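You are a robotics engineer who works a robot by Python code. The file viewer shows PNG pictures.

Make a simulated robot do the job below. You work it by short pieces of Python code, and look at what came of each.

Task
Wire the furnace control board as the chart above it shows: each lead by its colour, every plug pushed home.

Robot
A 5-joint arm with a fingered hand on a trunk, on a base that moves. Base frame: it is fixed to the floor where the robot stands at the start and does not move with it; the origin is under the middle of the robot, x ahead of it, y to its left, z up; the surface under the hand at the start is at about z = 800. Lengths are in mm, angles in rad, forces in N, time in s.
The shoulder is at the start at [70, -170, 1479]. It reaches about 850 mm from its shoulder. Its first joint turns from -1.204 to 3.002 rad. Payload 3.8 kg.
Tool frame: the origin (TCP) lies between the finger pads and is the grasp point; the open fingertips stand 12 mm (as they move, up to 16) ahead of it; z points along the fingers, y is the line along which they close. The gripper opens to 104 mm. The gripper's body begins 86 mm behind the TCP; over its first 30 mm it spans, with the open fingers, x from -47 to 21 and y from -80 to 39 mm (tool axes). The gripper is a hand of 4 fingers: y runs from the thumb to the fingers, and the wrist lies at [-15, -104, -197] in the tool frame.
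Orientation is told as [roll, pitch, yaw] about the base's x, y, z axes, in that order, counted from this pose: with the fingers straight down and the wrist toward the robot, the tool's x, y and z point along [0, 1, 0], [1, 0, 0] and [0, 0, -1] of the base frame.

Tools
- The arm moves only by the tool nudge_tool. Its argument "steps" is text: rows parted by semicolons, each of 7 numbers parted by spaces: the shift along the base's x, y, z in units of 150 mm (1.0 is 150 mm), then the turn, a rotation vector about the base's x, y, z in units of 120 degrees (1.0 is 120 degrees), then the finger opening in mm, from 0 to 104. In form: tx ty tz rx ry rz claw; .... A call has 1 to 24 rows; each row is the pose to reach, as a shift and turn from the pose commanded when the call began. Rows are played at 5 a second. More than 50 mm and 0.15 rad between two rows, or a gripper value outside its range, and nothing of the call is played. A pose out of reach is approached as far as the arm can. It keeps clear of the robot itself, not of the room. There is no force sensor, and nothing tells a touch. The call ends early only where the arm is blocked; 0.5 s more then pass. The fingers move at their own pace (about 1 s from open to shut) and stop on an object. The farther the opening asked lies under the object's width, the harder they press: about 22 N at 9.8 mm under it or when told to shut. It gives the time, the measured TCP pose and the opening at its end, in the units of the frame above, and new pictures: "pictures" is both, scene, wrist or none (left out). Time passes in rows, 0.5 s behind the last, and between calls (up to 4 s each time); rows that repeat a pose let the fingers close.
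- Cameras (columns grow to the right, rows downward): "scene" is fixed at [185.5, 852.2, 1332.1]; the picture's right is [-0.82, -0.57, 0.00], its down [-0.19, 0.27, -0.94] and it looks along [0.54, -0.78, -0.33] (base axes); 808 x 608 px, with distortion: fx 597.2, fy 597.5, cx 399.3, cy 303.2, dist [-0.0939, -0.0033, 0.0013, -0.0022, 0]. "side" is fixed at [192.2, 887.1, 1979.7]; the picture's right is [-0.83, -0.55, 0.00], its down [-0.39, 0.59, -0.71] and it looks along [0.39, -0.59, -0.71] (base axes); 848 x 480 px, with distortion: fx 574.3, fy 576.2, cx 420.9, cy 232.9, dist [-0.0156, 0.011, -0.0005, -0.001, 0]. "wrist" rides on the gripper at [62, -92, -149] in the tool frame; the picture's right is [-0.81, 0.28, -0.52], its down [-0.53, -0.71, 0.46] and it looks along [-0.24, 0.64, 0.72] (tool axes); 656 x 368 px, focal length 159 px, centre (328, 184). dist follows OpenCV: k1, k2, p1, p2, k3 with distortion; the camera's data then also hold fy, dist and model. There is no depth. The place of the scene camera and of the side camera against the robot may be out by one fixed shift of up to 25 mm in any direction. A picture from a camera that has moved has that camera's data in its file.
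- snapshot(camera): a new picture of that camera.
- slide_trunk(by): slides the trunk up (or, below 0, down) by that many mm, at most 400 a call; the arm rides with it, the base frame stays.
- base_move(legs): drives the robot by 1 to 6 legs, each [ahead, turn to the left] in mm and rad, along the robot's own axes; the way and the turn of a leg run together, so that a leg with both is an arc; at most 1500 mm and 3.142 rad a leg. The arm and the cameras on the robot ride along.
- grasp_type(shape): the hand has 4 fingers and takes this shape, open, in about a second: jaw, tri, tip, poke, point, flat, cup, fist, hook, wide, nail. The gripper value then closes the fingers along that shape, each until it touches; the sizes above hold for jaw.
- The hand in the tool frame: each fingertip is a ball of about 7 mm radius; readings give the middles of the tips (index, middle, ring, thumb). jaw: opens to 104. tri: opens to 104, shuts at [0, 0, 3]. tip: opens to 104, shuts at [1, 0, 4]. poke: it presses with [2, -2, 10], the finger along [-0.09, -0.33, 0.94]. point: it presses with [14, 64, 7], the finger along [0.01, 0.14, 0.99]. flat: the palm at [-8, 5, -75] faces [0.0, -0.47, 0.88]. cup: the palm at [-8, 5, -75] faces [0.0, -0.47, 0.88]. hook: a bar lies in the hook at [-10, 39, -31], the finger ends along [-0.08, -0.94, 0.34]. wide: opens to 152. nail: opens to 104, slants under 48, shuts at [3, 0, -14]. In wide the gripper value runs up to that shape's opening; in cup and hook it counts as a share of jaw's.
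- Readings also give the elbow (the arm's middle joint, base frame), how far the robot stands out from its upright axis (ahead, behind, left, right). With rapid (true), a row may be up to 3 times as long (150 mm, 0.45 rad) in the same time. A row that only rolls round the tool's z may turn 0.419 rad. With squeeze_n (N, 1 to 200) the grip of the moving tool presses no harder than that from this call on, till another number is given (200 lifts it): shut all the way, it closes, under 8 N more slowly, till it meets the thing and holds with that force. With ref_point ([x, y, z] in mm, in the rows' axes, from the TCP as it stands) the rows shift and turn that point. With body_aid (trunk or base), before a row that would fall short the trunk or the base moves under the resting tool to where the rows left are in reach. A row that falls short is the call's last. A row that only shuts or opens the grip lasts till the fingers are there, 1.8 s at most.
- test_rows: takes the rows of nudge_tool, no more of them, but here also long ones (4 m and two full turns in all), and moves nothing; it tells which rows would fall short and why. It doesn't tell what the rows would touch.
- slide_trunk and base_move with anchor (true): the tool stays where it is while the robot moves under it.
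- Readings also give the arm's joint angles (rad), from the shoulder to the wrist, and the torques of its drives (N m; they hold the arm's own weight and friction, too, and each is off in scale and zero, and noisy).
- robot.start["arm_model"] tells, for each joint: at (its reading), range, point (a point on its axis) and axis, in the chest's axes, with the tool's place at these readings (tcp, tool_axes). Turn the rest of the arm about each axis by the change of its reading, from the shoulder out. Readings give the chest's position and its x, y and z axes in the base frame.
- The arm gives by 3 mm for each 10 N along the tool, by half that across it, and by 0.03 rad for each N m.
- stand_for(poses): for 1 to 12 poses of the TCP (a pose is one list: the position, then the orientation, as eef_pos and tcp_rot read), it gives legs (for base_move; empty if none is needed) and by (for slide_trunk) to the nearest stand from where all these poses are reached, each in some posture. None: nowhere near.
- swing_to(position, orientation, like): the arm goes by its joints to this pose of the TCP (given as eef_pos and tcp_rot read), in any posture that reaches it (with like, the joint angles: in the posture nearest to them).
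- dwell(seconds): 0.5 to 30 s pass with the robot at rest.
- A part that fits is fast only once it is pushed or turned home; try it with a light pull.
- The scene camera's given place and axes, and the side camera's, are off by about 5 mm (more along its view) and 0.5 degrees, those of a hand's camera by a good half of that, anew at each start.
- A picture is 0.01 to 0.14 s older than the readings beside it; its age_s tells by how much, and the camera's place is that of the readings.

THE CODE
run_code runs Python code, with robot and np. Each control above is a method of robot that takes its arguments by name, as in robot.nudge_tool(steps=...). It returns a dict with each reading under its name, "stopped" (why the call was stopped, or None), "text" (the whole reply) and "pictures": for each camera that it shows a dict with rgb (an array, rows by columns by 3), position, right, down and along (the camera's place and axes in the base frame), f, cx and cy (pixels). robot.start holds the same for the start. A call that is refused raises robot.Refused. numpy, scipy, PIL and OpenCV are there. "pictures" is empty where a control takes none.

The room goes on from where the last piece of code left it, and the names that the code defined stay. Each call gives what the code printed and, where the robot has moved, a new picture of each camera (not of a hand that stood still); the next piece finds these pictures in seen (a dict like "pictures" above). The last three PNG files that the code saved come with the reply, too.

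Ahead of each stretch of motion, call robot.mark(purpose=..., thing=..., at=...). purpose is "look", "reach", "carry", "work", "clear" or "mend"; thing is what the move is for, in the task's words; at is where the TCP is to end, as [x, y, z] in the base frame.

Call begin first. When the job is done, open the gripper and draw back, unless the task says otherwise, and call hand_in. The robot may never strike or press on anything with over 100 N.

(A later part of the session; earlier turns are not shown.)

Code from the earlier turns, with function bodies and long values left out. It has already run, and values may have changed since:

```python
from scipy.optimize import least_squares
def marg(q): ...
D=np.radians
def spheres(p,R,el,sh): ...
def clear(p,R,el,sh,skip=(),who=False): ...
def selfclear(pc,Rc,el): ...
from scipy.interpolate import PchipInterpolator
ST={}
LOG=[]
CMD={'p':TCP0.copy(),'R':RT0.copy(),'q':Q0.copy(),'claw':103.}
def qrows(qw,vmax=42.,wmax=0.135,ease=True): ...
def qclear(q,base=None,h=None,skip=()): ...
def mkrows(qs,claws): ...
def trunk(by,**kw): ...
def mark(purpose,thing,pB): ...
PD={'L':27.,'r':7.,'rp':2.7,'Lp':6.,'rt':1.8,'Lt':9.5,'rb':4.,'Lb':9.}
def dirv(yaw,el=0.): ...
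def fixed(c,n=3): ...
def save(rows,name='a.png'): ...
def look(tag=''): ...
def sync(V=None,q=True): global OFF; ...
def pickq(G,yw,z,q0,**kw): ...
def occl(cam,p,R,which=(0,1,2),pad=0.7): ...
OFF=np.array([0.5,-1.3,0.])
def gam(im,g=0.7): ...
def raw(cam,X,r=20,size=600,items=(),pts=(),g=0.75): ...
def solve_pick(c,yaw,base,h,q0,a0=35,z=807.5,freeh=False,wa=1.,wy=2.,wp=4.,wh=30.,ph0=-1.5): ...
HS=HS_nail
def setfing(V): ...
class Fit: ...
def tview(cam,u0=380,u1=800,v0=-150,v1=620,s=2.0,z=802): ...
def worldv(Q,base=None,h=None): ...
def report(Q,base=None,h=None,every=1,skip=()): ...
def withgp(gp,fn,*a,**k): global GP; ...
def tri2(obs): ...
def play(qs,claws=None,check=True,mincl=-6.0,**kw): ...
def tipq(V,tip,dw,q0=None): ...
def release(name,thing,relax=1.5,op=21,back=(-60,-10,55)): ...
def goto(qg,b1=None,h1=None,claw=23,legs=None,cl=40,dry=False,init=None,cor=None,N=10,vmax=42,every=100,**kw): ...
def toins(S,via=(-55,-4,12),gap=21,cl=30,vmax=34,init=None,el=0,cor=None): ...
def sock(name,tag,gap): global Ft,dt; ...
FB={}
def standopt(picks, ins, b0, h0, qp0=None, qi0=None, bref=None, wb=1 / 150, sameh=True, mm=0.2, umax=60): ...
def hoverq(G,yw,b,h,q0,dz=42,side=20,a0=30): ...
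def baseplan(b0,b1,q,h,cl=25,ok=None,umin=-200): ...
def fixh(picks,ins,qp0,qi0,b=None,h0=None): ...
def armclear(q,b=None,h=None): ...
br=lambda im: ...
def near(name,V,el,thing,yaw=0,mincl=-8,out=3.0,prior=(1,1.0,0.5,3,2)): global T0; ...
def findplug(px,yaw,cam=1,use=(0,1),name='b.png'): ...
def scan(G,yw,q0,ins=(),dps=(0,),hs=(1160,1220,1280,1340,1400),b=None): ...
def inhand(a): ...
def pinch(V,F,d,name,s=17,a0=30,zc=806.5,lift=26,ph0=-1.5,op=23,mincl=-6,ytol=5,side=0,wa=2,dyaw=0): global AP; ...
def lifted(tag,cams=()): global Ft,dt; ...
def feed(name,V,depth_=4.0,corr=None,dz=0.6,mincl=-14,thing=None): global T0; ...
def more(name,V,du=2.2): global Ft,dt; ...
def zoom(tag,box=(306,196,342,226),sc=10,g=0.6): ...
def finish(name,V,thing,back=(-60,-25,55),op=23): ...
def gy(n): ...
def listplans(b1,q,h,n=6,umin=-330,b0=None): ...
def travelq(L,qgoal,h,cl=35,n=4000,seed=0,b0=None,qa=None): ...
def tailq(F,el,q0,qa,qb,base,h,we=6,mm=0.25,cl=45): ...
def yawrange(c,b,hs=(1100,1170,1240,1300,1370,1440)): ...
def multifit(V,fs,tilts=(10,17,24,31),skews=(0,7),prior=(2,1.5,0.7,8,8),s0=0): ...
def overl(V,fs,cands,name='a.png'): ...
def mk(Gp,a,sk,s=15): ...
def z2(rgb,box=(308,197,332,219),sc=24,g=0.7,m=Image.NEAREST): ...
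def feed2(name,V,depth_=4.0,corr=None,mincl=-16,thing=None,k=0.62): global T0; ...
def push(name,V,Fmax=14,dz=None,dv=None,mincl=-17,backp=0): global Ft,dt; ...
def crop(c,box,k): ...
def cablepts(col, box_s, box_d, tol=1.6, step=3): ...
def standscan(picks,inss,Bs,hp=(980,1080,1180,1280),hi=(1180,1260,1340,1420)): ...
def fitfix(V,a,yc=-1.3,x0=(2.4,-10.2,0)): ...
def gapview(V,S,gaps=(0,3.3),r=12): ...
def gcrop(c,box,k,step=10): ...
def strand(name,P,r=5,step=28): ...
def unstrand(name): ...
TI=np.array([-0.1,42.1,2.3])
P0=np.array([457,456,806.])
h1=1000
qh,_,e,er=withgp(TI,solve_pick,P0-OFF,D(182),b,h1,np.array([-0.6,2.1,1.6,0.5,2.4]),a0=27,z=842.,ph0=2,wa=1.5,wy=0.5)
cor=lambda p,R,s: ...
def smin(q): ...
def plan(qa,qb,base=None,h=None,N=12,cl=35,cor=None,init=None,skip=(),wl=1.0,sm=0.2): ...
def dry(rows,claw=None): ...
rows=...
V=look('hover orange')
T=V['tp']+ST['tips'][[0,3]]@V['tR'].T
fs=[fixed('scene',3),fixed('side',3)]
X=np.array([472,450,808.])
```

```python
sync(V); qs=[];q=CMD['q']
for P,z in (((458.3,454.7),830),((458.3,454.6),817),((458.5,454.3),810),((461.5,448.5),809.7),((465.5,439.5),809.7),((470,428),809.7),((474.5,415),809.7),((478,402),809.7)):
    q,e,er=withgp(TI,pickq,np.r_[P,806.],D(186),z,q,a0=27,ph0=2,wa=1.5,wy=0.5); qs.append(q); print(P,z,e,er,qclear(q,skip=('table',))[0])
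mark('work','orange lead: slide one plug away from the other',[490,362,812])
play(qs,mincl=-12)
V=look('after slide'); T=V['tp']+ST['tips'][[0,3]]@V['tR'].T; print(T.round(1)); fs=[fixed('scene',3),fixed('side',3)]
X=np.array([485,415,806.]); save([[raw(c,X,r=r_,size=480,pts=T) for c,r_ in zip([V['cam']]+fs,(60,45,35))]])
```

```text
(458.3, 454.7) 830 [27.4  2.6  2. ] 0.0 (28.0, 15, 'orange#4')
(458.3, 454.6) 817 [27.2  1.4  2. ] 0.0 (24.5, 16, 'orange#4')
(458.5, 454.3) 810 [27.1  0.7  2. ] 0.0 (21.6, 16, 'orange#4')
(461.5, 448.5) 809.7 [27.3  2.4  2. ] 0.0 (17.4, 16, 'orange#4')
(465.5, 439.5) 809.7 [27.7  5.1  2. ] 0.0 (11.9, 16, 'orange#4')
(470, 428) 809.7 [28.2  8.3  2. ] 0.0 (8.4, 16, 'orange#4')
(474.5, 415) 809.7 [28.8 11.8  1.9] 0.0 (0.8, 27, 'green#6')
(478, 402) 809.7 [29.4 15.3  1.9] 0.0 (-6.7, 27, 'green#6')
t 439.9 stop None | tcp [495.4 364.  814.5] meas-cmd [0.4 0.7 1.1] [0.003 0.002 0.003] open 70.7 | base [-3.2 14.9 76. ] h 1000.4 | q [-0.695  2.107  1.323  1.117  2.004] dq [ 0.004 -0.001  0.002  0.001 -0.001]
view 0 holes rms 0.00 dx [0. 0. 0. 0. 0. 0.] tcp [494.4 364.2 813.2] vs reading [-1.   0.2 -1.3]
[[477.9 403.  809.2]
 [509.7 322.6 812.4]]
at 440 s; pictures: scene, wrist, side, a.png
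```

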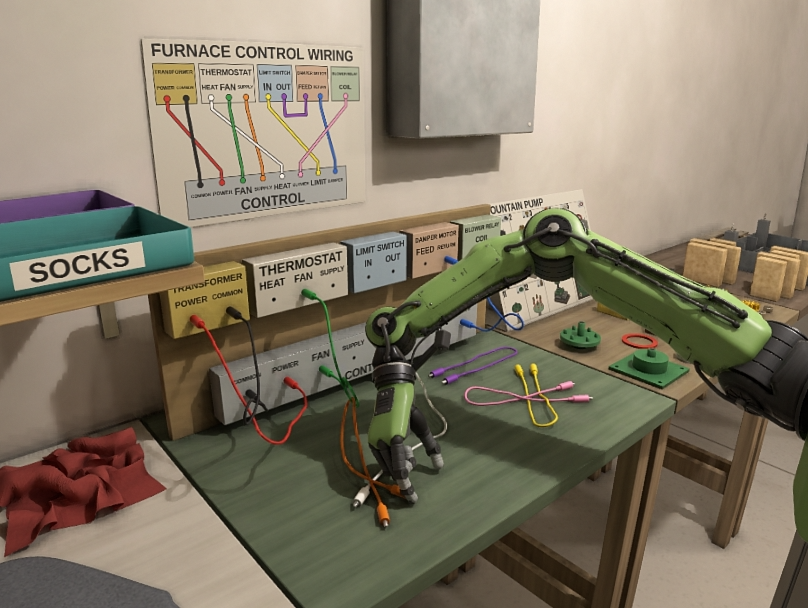

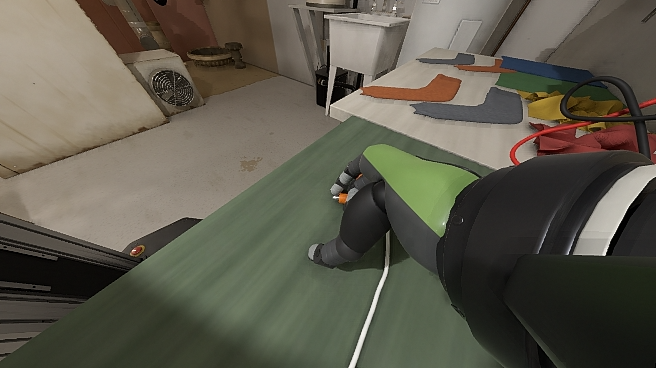

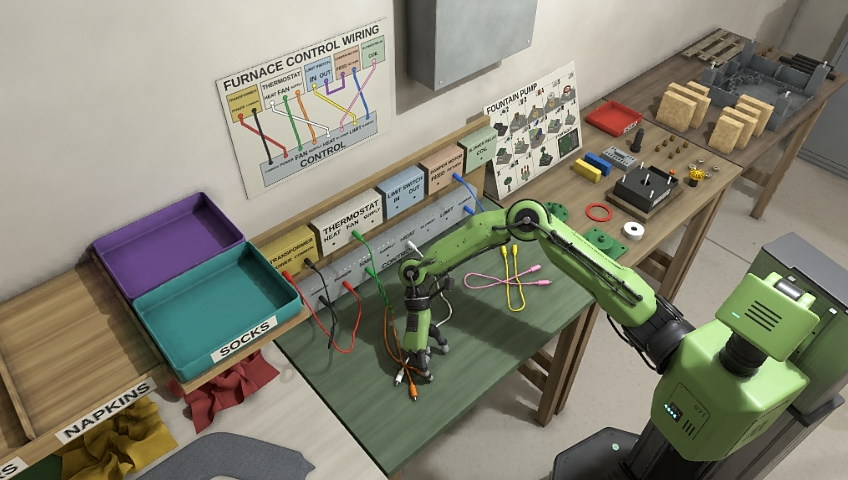

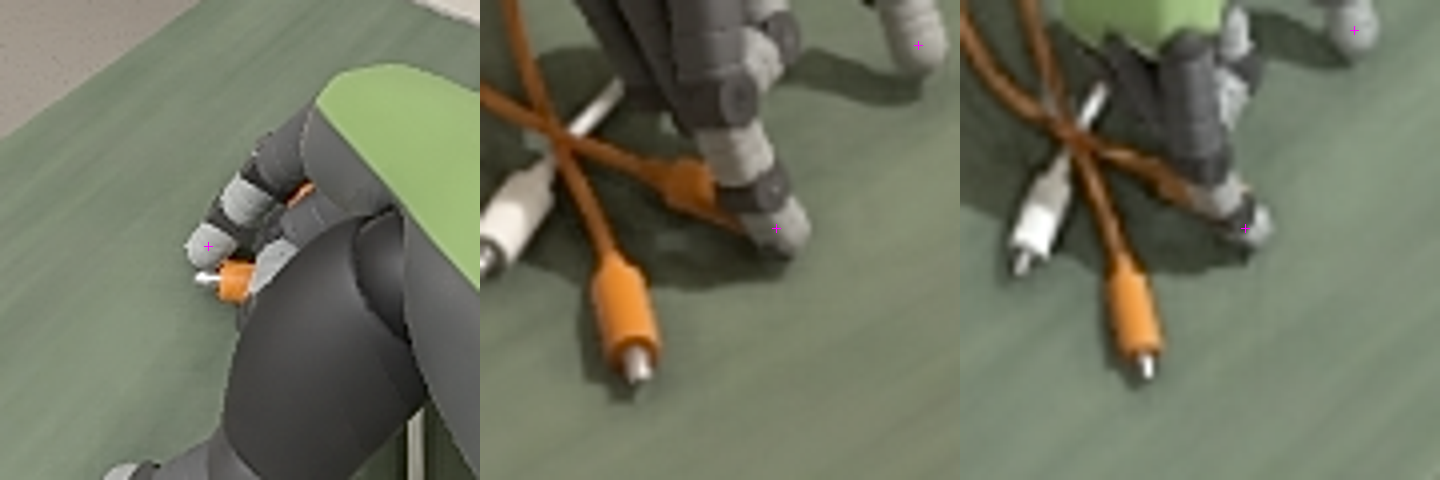

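```python
setfing(V)
def fitlying(V,cams,c,yaw,it=4):
    c=np.array([c[0],c[1],805.5]); g=lambda x:(np.array([c[0]+x[0],c[1]+x[1],805.5])+dirv(yaw+x[2]/15,0)*PD['L']/2,dirv(yaw+x[2]/15,0)); x=np.zeros(3)
    for i in range(it):
        f_=[Fit(cm,*g(x),excl=occl(cm,V['tp'],V['tR'])) for cm in cams]
        x=least_squares(lambda x:np.r_[np.concatenate([f.res(*g(x)) for f in f_]),x*0.15],x+1e-3,loss='soft_l1',max_nfev=25).x
    F,d=g(x); print('front',F.round(1),'yaw %.1f'%(np.degrees(np.arctan2(d[1],d[0]))%360)); return F,d
F,d=fitlying(V,[V['cam']]+fs,(497,404),D(212))
save([[raw(c,F-12*d,r=r_,size=480,items=[(F,d)]) for c,r_ in zip([V['cam']]+fs,(30,22,16))],[gam(tview(c,450,570,350,470,4.0),0.8) for c in [V['cam']]+fs]])
b=ST['base']
for yw_ in (195,205,215):
    for h in (840,880,920,960):
        q,_,e,er=solve_pick(F-17*d,D(yw_),b,h,CMD['q'],a0=30,z=806.5,wa=2,wy=1.5); print(yw_,h,e,er,q.round(2),qclear(q,b,h,skip=('table',)),armclear(q,b,h))
```

```text
front [488.2 397.1 805.5] yaw 204.7
Traceback (most recent call last):
  File "code239", line 13, in <module>
    q,_,e,er=solve_pick(F-17*d,D(yw_),b,h,CMD['q'],a0=30,z=806.5,wa=2,wy=1.5); print(yw_,h,e,er,q.round(2),qclear(q,b,h,skip=('table',)),armclear(q,b,h))
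             ~~~~~~~~~~^^^^^^^^^^^^^^^^^^^^^^^^^^^^^^^^^^^^^^^^^^^^^^^^^^^^^^
ValueError: Initial guess is outside of provided bounds
at 440 s; pictures: a.png
```

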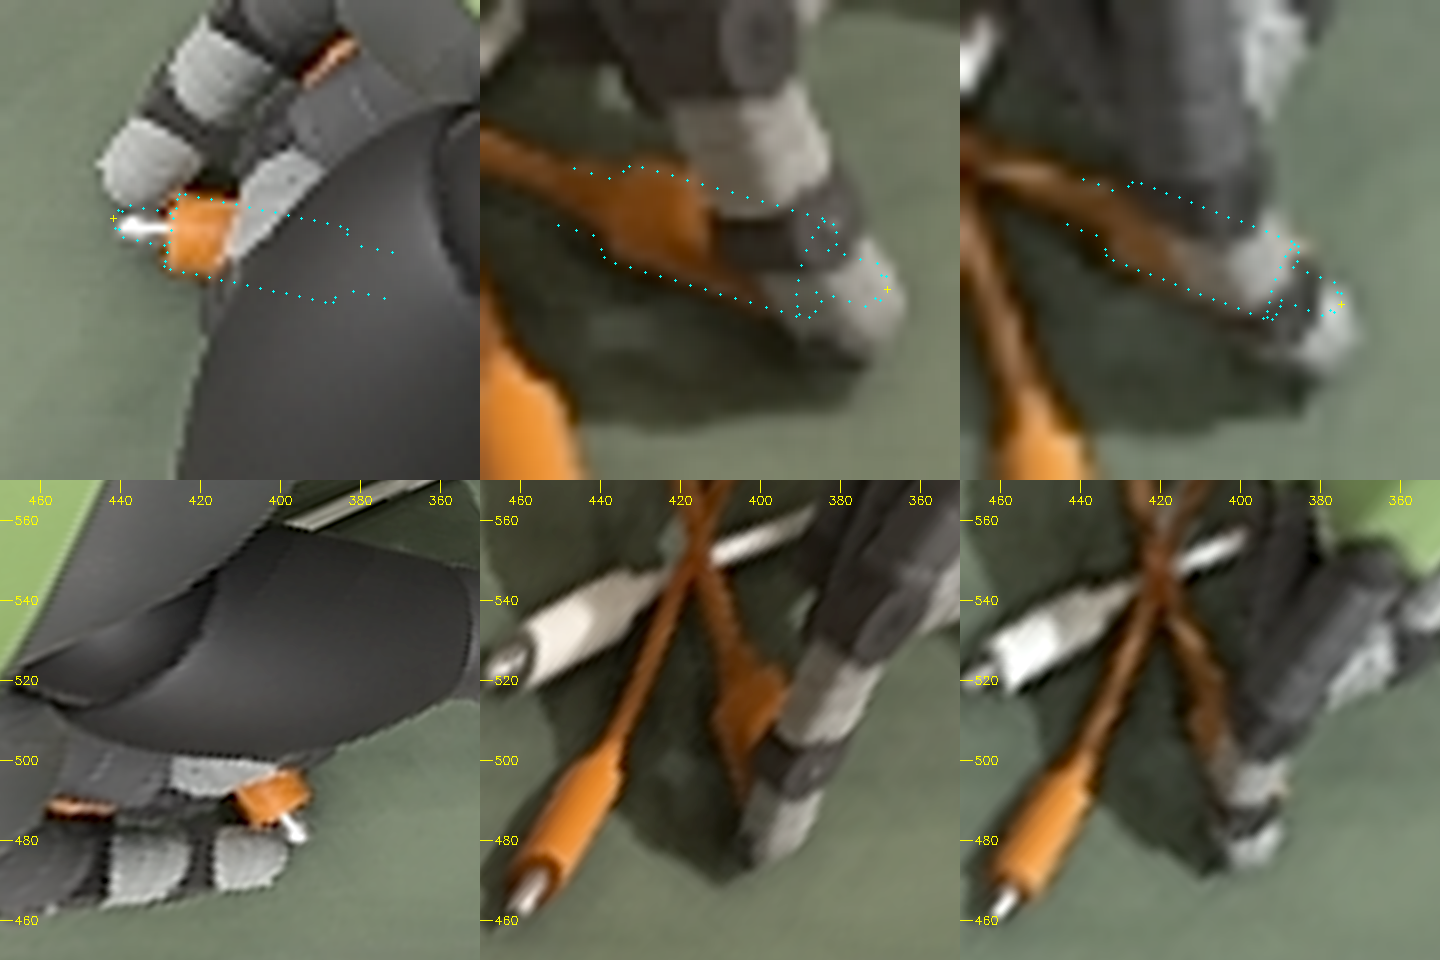

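```python
FB['orangeB']=(F,d); FB['orangeA']=fitlying(V,fs,(481,451),D(152)); FB['white2']=fitlying(V,fs,(528,450),D(118))
def objclear(q,b=None,h=None,objs=(),off=None):
    p,R,el,sh,c=worldv(np.array(q)[None],b,h); c_,rad=spheres(p+(OFF if off is None else off),R,el,sh); c_=c_[0][:len(HS)]; o=[]
    for nm,P,r in objs:
        P=np.array(P,float); PP=np.vstack([a+(b_-a)*np.linspace(0,1,12)[:,None] for a,b_ in zip(P[:-1],P[1:])]); dd=np.linalg.norm(c_[:,None]-PP,axis=-1)-rad[:len(HS),None]-r; i=np.unravel_index(dd.argmin(),dd.shape)[0]; o.append((nm,round(float(dd.min()),1),int(i)))
    return o
def body(n): F_,d_=FB[n]; return (n,[F_-4*d_,F_-24*d_],6.2)
def tail(n,end): F_,d_=FB[n]; return (n+' cable',[F_-30*d_,F_-42*d_-[0,0,0.5],end],2.8)
objs=[body('orangeA'),body('white2'),tail('orangeA',[543,420,808]),tail('white2',[560,385,802]),tail('orangeB',[543,421,812])]
for yw_ in (195,205):
    for h in (920,960,1000,1030):
        q,_,e,er=solve_pick(F-17*d-OFF,D(yw_),b,h,CMD['q'],a0=24,z=806.5-OFF[2],wa=1,wy=1.5,ph0=-2.3); print(yw_,h,e,er,objclear(q,b,h,objs),qclear(q,b,h,skip=('table',))[0])
```

```text
front [466.7 458.6 805.5] yaw 150.6
front [521.2 463.8 805.5] yaw 119.3
195 920 [24.3  0.1 -2.3] 0.0 [('orangeA', 0.3, 0), ('white2', -3.3, 14), ('orangeA cable', -5.2, 15), ('white2 cable', 0.8, 15), ('orangeB cable', -6.0, 15)] (-14.2, 28, 'green#6')
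195 960 [22.2 -0.6 -2.3] 0.0 [('orangeA', 0.4, 0), ('white2', -1.9, 14), ('orangeA cable', -3.8, 15), ('white2 cable', 1.9, 15), ('orangeB cable', -5.2, 15)] (-8.4, 28, 'green#6')
195 1000 [18.6 -1.6 -2.2] 0.0 [('orangeA', 0.5, 0), ('white2', 0.4, 14), ('orangeA cable', -2.0, 0), ('white2 cable', 3.8, 15), ('orangeB cable', -3.6, 15)] (-7.0, 16, 'orange#4')
195 1030 [14.9 -2.6 -2.1] 0.01 [('orangeA', 0.6, 0), ('white2', 2.8, 14), ('orangeA cable', -2.1, 0), ('white2 cable', 5.9, 15), ('orangeB cable', -1.6, 15)] (-7.0, 16, 'orange#4')
205 920 [18.6 -1.6 -2.2] 0.0 [('orangeA', -0.2, 0), ('white2', 0.9, 14), ('orangeA cable', -1.8, 15), ('white2 cable', 3.8, 15), ('orangeB cable', 0.3, 15)] (-7.0, 16, 'orange#4')
205 960 [16.6 -2.1 -2.1] 0.01 [('orangeA', -0.2, 0), ('white2', 2.2, 14), ('orangeA cable', -0.6, 15), ('white2 cable', 5.0, 15), ('orangeB cable', 0.8, 15)] (-7.0, 16, 'orange#4')
205 1000 [13.2 -3.  -2. ] 0.01 [('orangeA', -0.3, 0), ('white2', 4.4, 14), ('orangeA cable', 0.5, 0), ('white2 cable', 6.9, 15), ('orangeB cable', 2.0, 15)] (-7.0, 16, 'orange#4')
205 1030 [ 9.5 -4.  -1.8] 0.01 [('orangeA', -0.4, 0), ('white2', 6.7, 14), ('orangeA cable', 0.3, 0), ('white2 cable', 9.1, 15), ('orangeB cable', 3.6, 15)] (-7.0, 16, 'orange#4')
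at 440 s; pictures: none, as the robot has not moved
```

```python
sync(V); qs=[];q=CMD['q']
for P,z in (((471,402),811),((466,402),819),((468,402),838)):
    q,e,er=withgp(TI,pickq,np.r_[P,806.],D(195),z,q,a0=28,ph0=1,wa=1.5,wy=0.5); qs.append(q); print(P,z,e,er,qclear(q,skip=('table',))[0])
mark('reach','orange lead: first plug',[485,363,842])
play(qs,mincl=-12)
V=look('finger off'); setfing(V); fs=[fixed('scene',4),fixed('side',4)]
save([[gam(tview(c,440,600,350,470,4.0),0.8) for c in [V['cam']]+fs]])
```

```text
(471, 402) 811 [29.2  7.9  0.9] 0.0 (-1.1, 27, 'green#6')
(466, 402) 819 [29.4  9.2  0.9] 0.0 (4.8, 27, 'green#6')
(468, 402) 838 [29.6 10.4  0.9] 0.0 (12.9, 27, 'green#6')
t 440.8 stop None | tcp [487.5 363.8 840.7] meas-cmd [ 0.5  0.2 -1.4] [-0.002  0.001  0.001] open 70.7 | base [-3.3 14.8 76. ] h 1000.4 | q [-0.656  2.14   1.312  1.197  1.997] dq [-0.001  0.002  0.    -0.     0.001]
view 0 holes rms 0.00 dx [0. 0. 0. 0. 0. 0.] tcp [487.  363.3 840.4] vs reading [-0.5 -0.5 -0.3]
at 441 s; pictures: scene, wrist, side, a.png
```

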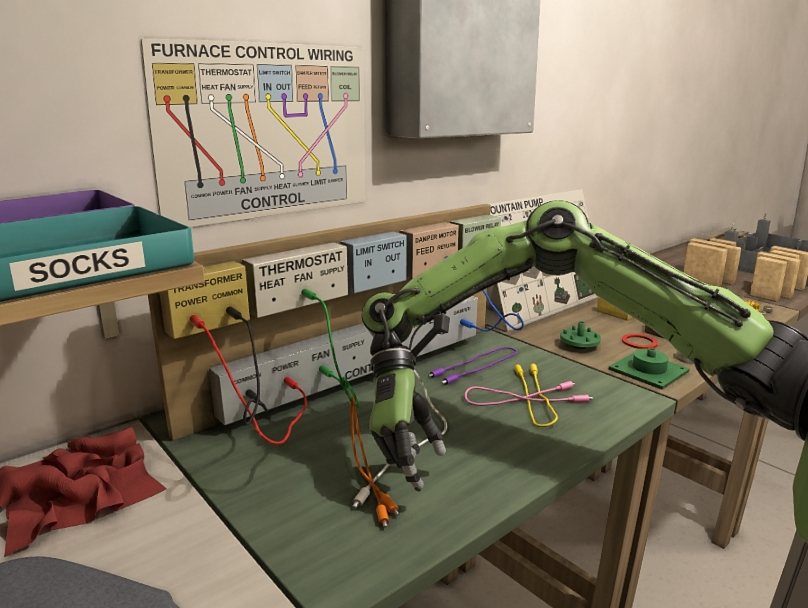

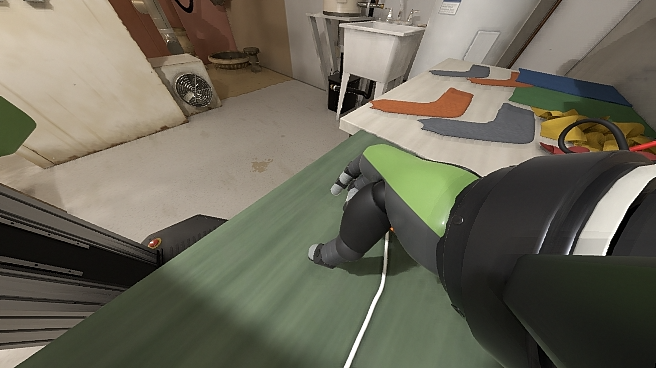

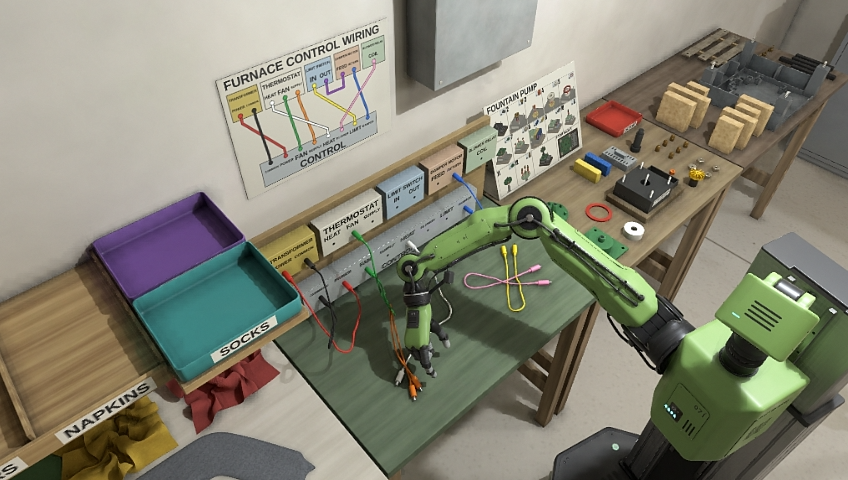

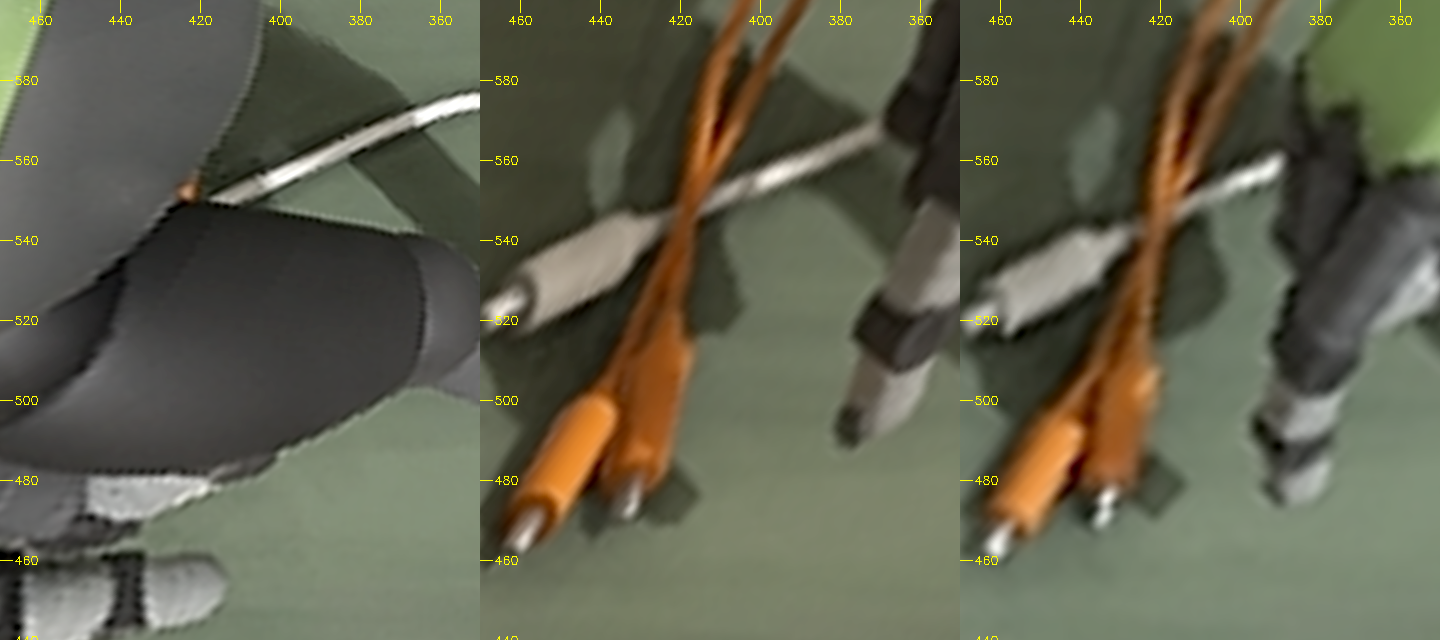

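```python
FB['orangeB']=fitlying(V,fs,(493,429),D(168)); FB['orangeA']=fitlying(V,fs,(480,452),D(151))
F,d=FB['orangeB']; Fa,da=FB['orangeA']
save([[raw(c,np.array([482,440,806.]),r=r_,size=640,items=[(F,d),(Fa,da)]) for c,r_ in zip(fs,(22,17))]])
print(tri2([(fs[0],(394.7,513.3)),(fs[1],(420.8,391.5))]))
```

```text
front [478.7 433.7 805.5] yaw 168.9
front [467.3 458.8 805.5] yaw 153.2
(array([463.925, 442.658, 811.488]), [0.8, 0.4])
at 441 s; pictures: a.png
```

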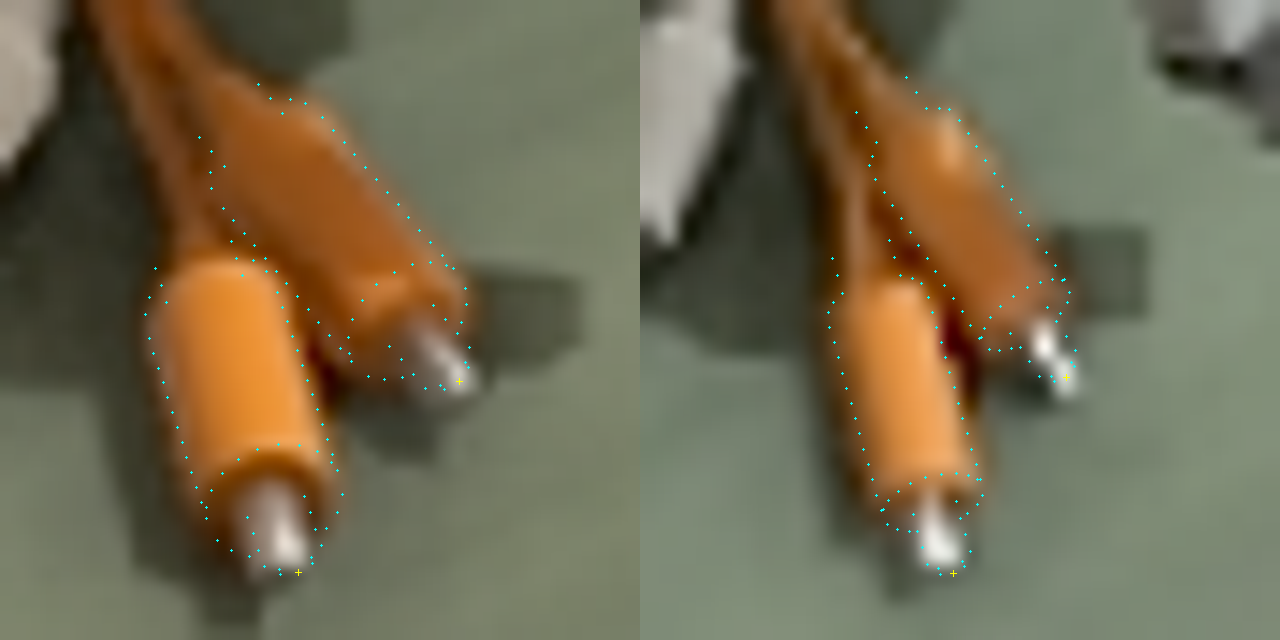

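```python
def slide(PZ,tool,yw_,a0=27,ph0=2,mincl=-14,wy=0.5):
    qs=[];q=CMD['q']
    for P,z in PZ:
        q,e,er=withgp(tool,pickq,np.r_[P,806.],D(yw_),z,q,a0=a0,ph0=ph0,wa=1.5,wy=wy); qs.append(q); assert er<0.3
    print('last',e,qclear(q,skip=('table',))[0]); play(qs,mincl=mincl)
sync(V); mark('mend','orange lead: slide one plug away from the other again',[482,364,812])
slide((((466,424),838),((464.3,441),830),((464,444.5),818),((464,444.5),810),((468.3,442),809.7),((469,434),809.7),((469,422),809.7),((469,409),809.7)),TI,186)
V=look('slide half'); setfing(V); T=V['tp']+ST['tips'][[0,3]]@V['tR'].T; print(T.round(1)); fs=[fixed('scene',3),fixed('side',3)]
F,d=fitlying(V,[V['cam']]+fs,(491,404),D(188))
save([[raw(c,F-12*d,r=r_,size=480,items=[(F,d)]) for c,r_ in zip([V['cam']]+fs,(30,30,24))],[gam(tview(c,450,570,350,470,4.0),0.8) for c in [V['cam']]+fs]])
```

```text
last [29.2 14.4  1.9] (4.0, 27, 'green#6')
t 443.1 stop None | tcp [486.6 369.  813.9] meas-cmd [ 2.2 -1.6 -1. ] [ 0.003  0.006 -0.005] open 70.7 | base [-3.1 14.8 76. ] h 1000.4 | q [-0.679  2.11   1.363  1.068  2.032] dq [ 0.002 -0.008 -0.005  0.002 -0.001]
view 0 holes rms 0.00 dx [0. 0. 0. 0. 0. 0.] tcp [485.4 370.1 813.8] vs reading [-1.3  1.  -0.1]
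[[469.8 409.2 809.9]
 [499.8 328.1 813. ]]
front [481.1 404.1 805.5] yaw 197.3
at 443 s; pictures: scene, wrist, side, a.png
```

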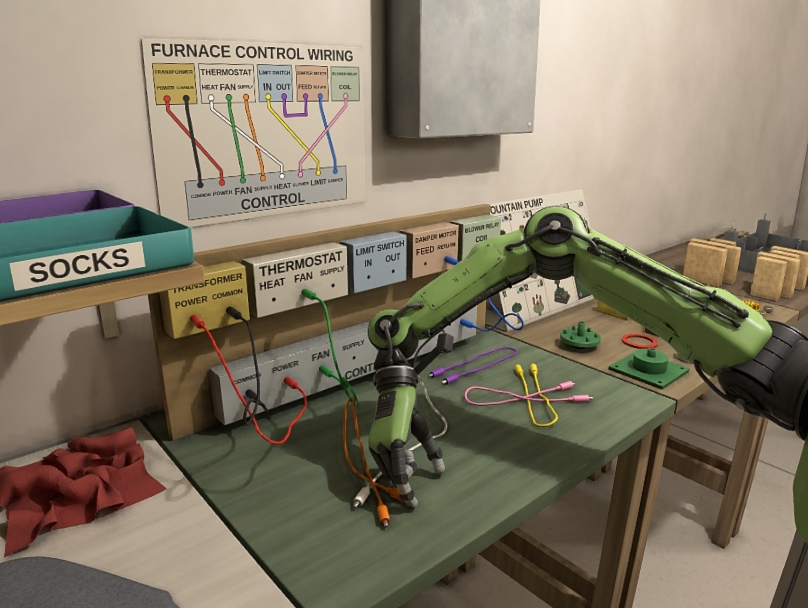

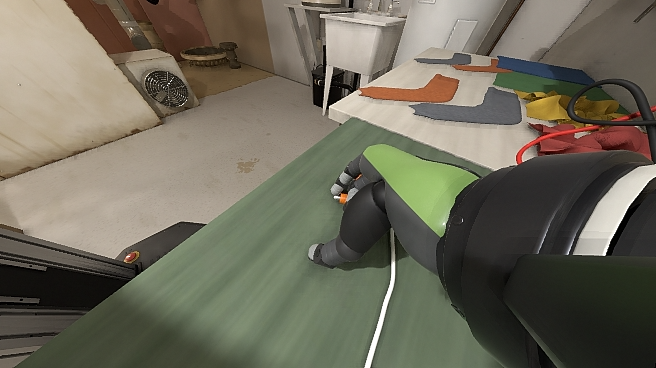

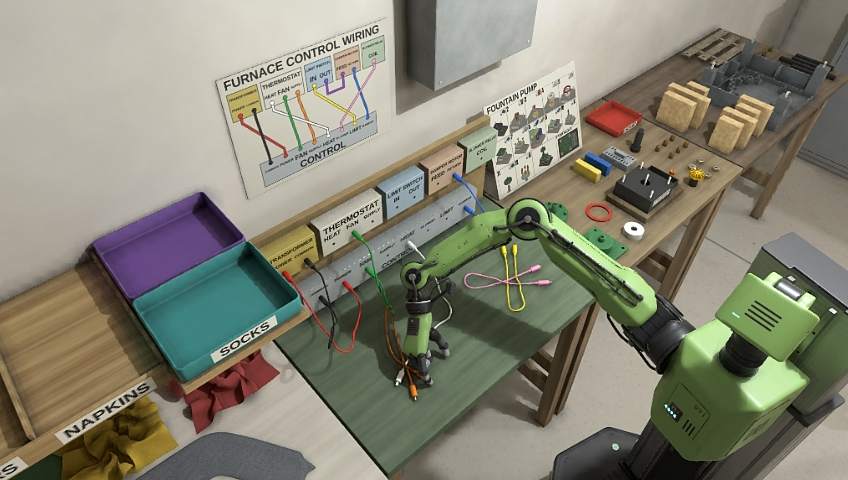

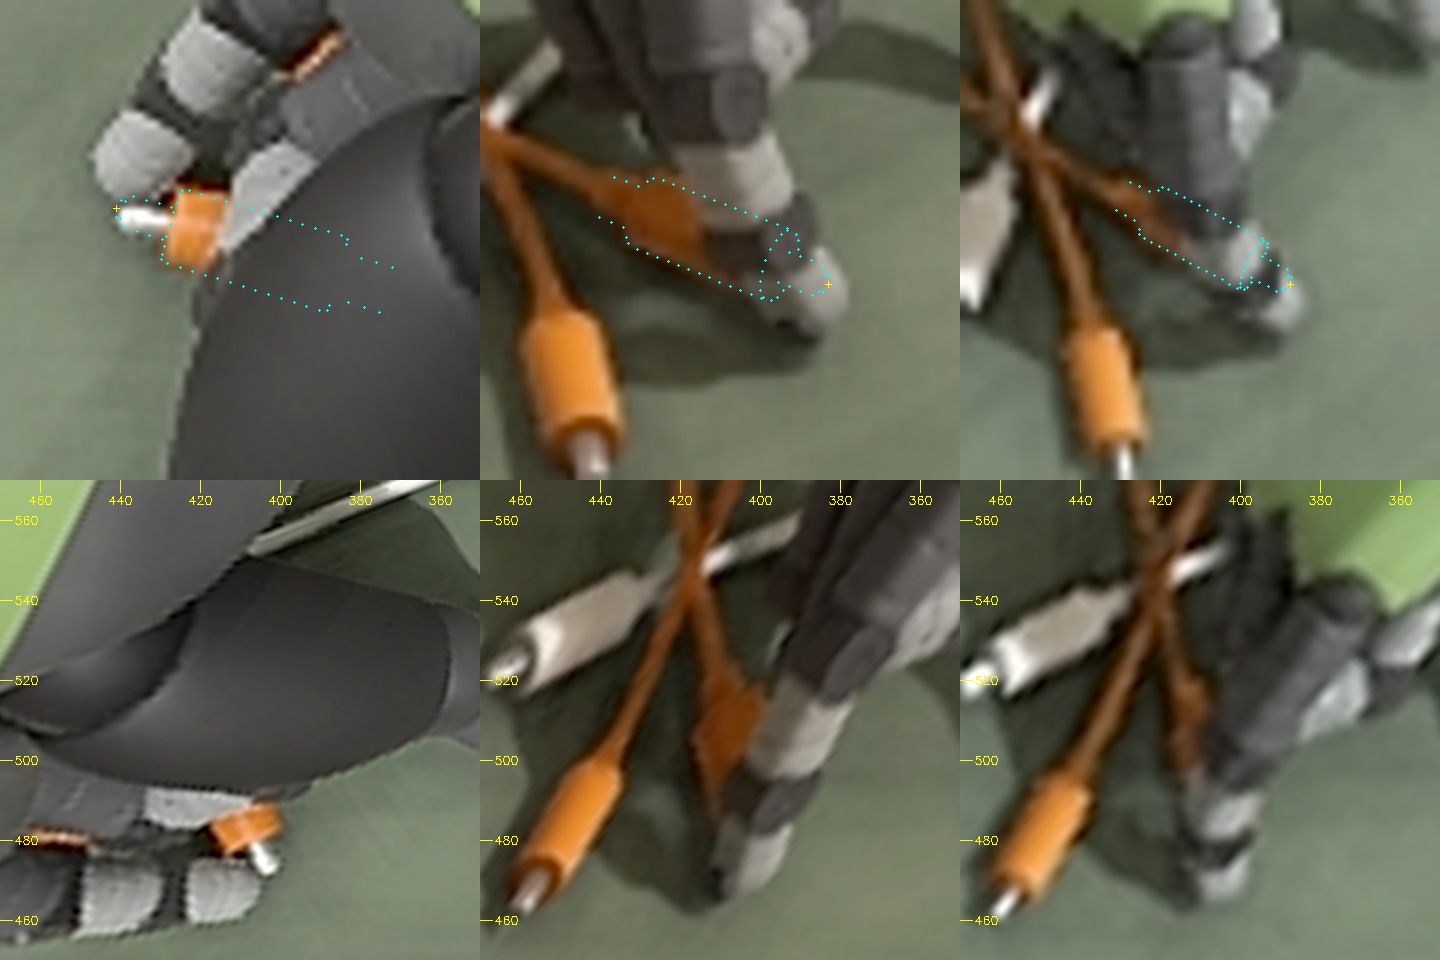

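```python
print(list(LOG[-1].keys()))
k_=[k for k in LOG[-1] if 'tip' in k][0]; ko=[k for k in LOG[-1] if 'open' in k or 'grip' in k or 'claw' in k]; print(k_,ko)
seen_=set()
for r in LOG[len(LOG)//4:]:
    o=float(np.ravel(r[ko[0]])[0]); t=np.array(r[k_])
    if o>9 and round(o) not in seen_: seen_.add(round(o)); print(o,t[0].tolist(),t[3].tolist(),t[1].tolist())
```

```text
['stopped', 'clock', 'eef_pos', 'tcp_rot', 'opening', 'shape', 'fingertips', 'joint angles', 'joint torques', 'elbow', "joints allow a turn about the tool's z of", 'trunk travel left (down, up)', 'robot x, y, heading', 'stands out', 'chest position', 'chest axes']
fingertips ['opening']
32.0 [0.4, 21.4, 4.2] [0.7, -24.2, 2.4] [-7.7, -3.6, -49.0]
31.1 [0.4, 21.4, 4.2] [0.0, -23.2, 2.3] [-9.0, -4.1, -47.6]
91.1 [0.1, 58.8, 2.4] [0.1, -58.8, 2.6] [-9.0, -4.1, -47.6]
23.2 [3.4, 17.0, -15.1] [1.8, -18.9, -16.3] [-9.5, -3.4, -47.1]
23.8 [2.9, 18.8, -14.6] [1.8, -17.9, -14.8] [-8.3, -3.7, -45.9]
9.1 [4.8, 11.0, -14.0] [2.8, -12.8, -16.0] [-8.2, -4.1, -51.7]
36.1 [1.9, 24.9, -12.9] [1.9, -25.7, -15.4] [-8.5, -2.9, -47.0]
51.6 [-0.1, 32.3, -10.8] [0.0, -34.1, -12.0] [-8.5, -2.9, -47.0]
33.5 [2.9, 19.4, -14.2] [1.8, -24.8, -15.1] [-8.5, -2.9, -47.0]
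14.3 [3.5, 13.1, -12.6] [3.2, -15.1, -15.1] [-9.0, -3.9, -47.8]
21.2 [2.0, 18.2, -13.6] [1.2, -17.7, -14.8] [-8.5, -4.3, -46.7]
20.3 [3.2, 18.8, -13.2] [1.7, -19.6, -14.8] [-9.3, -4.6, -47.6]
18.0 [2.9, 16.4, -12.4] [3.1, -16.3, -15.3] [-8.1, -4.0, -47.2]
27.4 [2.2, 20.9, -13.9] [2.7, -21.1, -15.4] [-7.7, -4.7, -47.2]
9.9 [3.5, 11.1, -13.3] [4.7, -13.4, -15.8] [-8.5, -3.3, -51.5]
70.2 [-0.1, 42.1, 2.3] [-0.6, -42.7, 2.1] [-7.6, -3.1, -47.4]
70.7 [-0.4, 42.2, 2.9] [-0.1, -44.3, 2.3] [-8.1, -3.7, -46.4]
at 443 s; pictures: none, as the robot has not moved
```

```python
sync(V); mark('mend','orange lead: get the fingertip between the two plugs',[503,404,812])
slide((((468.5,420),809.7),((467,433),809.7),((467.5,444),809.7),((472,454),809.7),((476.5,460),809.7),((483,455.5),809.7),((489,449.5),809.7),((494,444.5),809.5)),TI,185,a0=20,ph0=1)
V=look('wedged'); setfing(V); T=V['tp']+ST['tips'][[0,3]]@V['tR'].T; print(T.round(1)); fs=[fixed('scene',3),fixed('side',3)]
X=np.array([488,440,806.]); save([[raw(c,X,r=r_,size=480,pts=T) for c,r_ in zip([V['cam']]+fs,(35,30,24))],[gam(tview(c,450,570,380,500,4.0),0.8) for c in [V['cam']]+fs]])
```

```text
last [21.3  8.8  0.9] (-8.0, 15, 'orange#4')
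t 445.4 stop None | tcp [505.5 404.3 811.5] meas-cmd [ 0.4  0.3 -2.9] [ 0.001 -0.004  0.004] open 70.7 | base [-3.7 15.2 76. ] h 1001.6 | q [-0.675  2.15   1.389  0.869  2.049] dq [-0.002 -0.001  0.009 -0.011 -0.008]
view 0 holes rms 0.00 dx [0. 0. 0. 0. 0. 0.] tcp [503.  404.2 811.5] vs reading [-2.6 -0.1  0. ]
[[491.3 444.8 807.9]
 [513.1 361.1 810.1]]
at 445 s; pictures: scene, wrist, side, a.png
```

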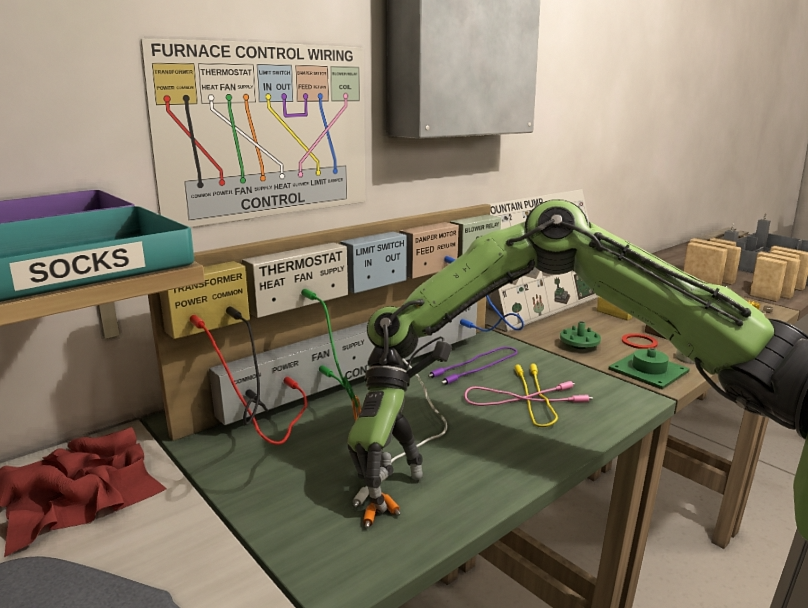

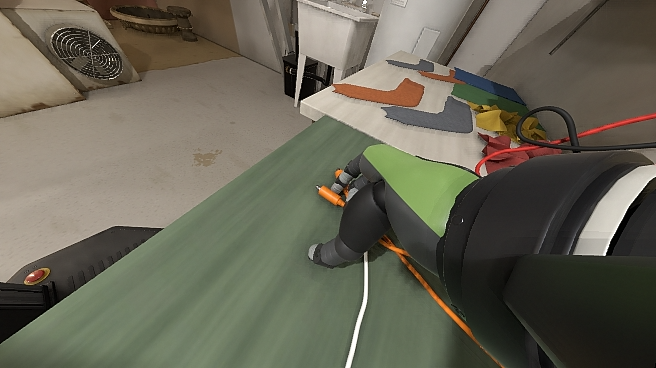

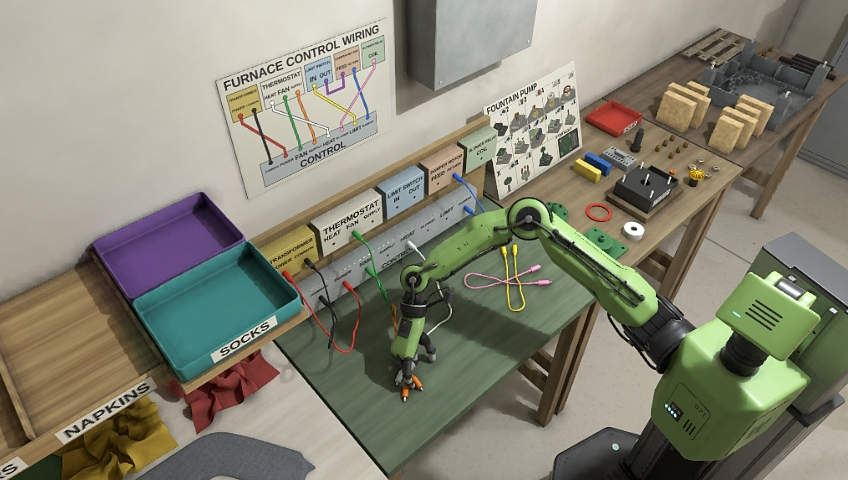

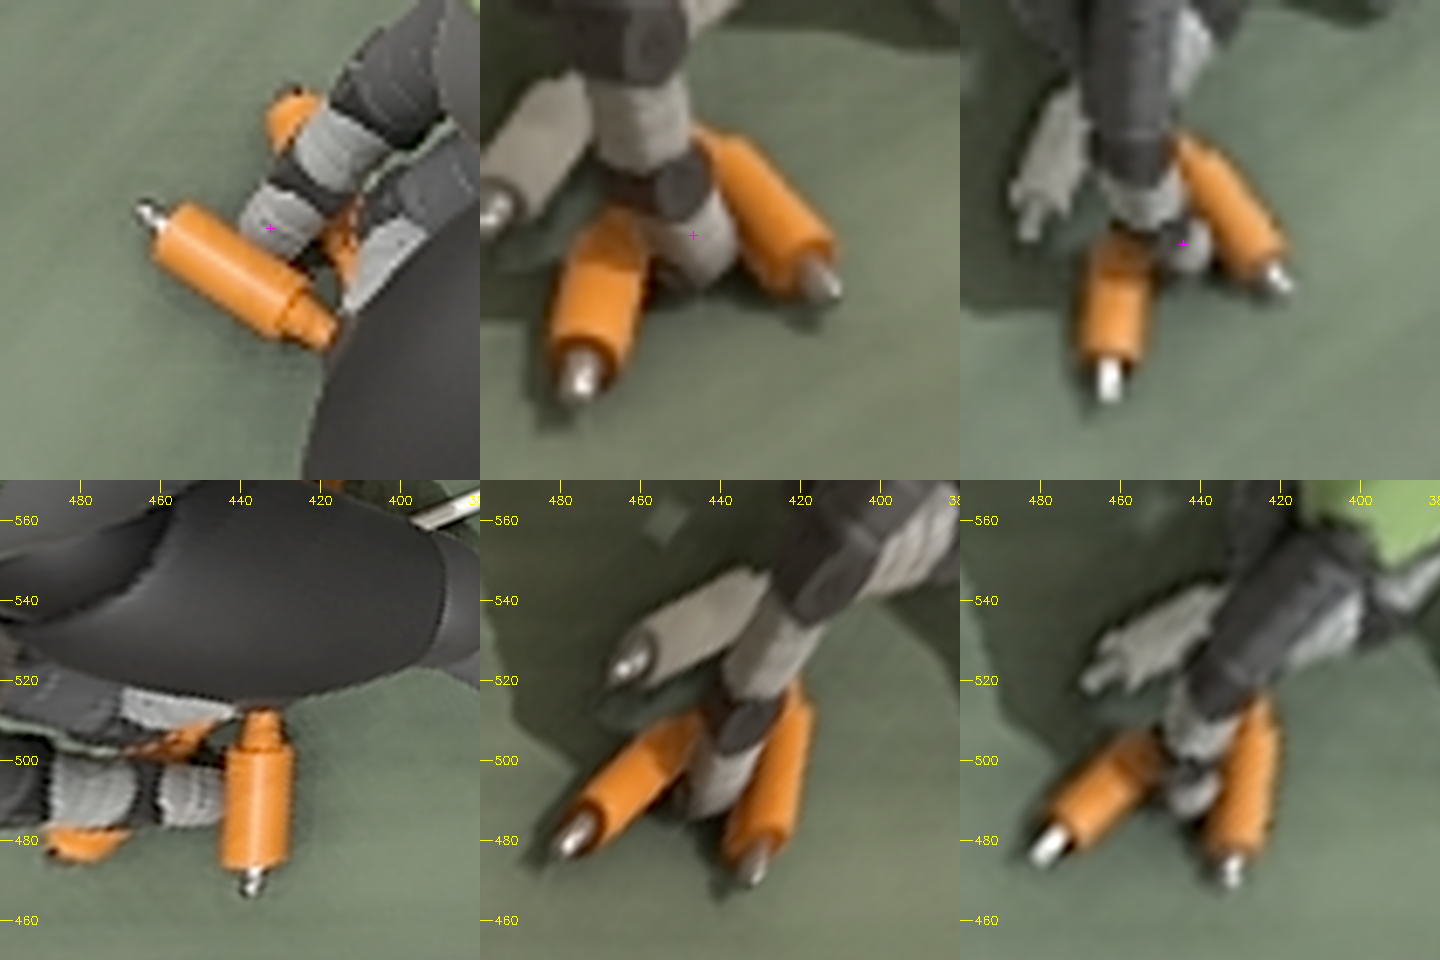

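```python
def fit3d(V,cams,c,yaw,el=0,it=5,w=(0.1,0.1,0.15,0.1,0.15)):
    c=np.array(c,float); g=lambda x:(c+x[:3]+dirv(yaw+x[3]/15,el+x[4]/15)*PD['L']/2,dirv(yaw+x[3]/15,el+x[4]/15)); x=np.zeros(5)
    for i in range(it):
        f_=[Fit(cm,*g(x),excl=occl(cm,V['tp'],V['tR'])) for cm in cams]
        x=least_squares(lambda x:np.r_[np.concatenate([f.res(*g(x)) for f in f_]),x*w],x+1e-3,loss='soft_l1',max_nfev=25).x
    F,d=g(x); print('front',F.round(1),'rear',(F-27*d).round(1),'yaw %.1f el %.1f'%(np.degrees(np.arctan2(d[1],d[0]))%360,np.degrees(np.arcsin(d[2])))); return F,d
cams=[V['cam']]+fs
F,d=fit3d(V,cams,(489,432.5,809.5),D(175))
save([[raw(c,F-12*d,r=r_,size=480,items=[(F,d)],pts=T[:1]) for c,r_ in zip(cams,(26,18,14))]])
```

```text
front [476.  433.5 806. ] rear [502.3 429.2 810.1] yaw 170.6 el -8.8
at 445 s; pictures: a.png
```

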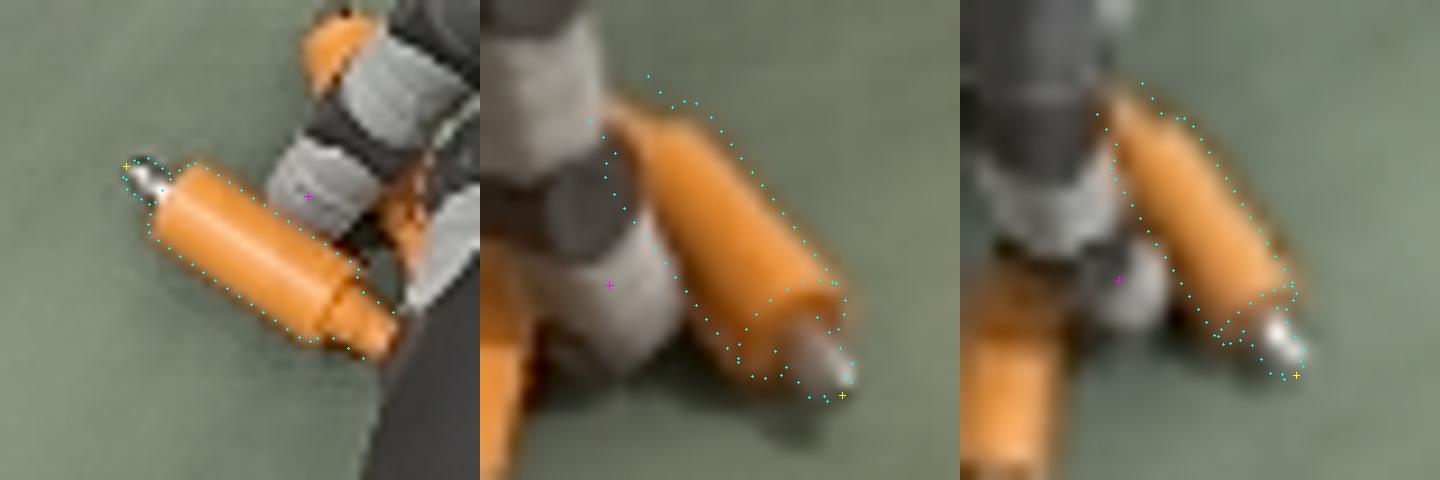

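```python
sync(V); mark('reach','orange lead: first plug',[508,372,812])
slide((((490,437),809.2),((488.8,428),809.2),((489,419),809.2),((491,410),809.2)),TI,200,a0=20,ph0=-1,wy=1)
V=look('held aside'); setfing(V); T=V['tp']+ST['tips'][[0,3]]@V['tR'].T; print(T.round(1)); fs=[fixed('scene',3),fixed('side',3)]; cams=[V['cam']]+fs
F,d=fit3d(V,cams,(495,398,806.5),D(203))
save([[raw(c,F-12*d,r=r_,size=480,items=[(F,d)],pts=T[:1]) for c,r_ in zip(cams,(26,22,17))],[gam(tview(c,450,570,360,480,4.0),0.8) for c in cams]])
```

```text
last [22.6  4.2 -1.1] (-11.5, 27, 'green#6')
t 446.7 stop None | tcp [509.9 373.7 813.2] meas-cmd [0.4 1.4 0.6] [-0.009 -0.008  0.003] open 70.5 | base [-4.1 15.8 76. ] h 1003.1 | q [-0.702  2.115  1.307  1.068  1.881] dq [-0.007  0.01  -0.003 -0.002  0.002]
view 0 holes rms 0.00 dx [0. 0. 0. 0. 0. 0.] tcp [509.5 372.5 811.7] vs reading [-0.4 -1.3 -1.5]
[[490.5 410.2 808.8]
 [527.8 333.9 809.8]]
front [479.3 394.3 805.9] rear [505.5 400.4 807.3] yaw 193.2 el -3.0
at 447 s; pictures: scene, wrist, side, a.png
```

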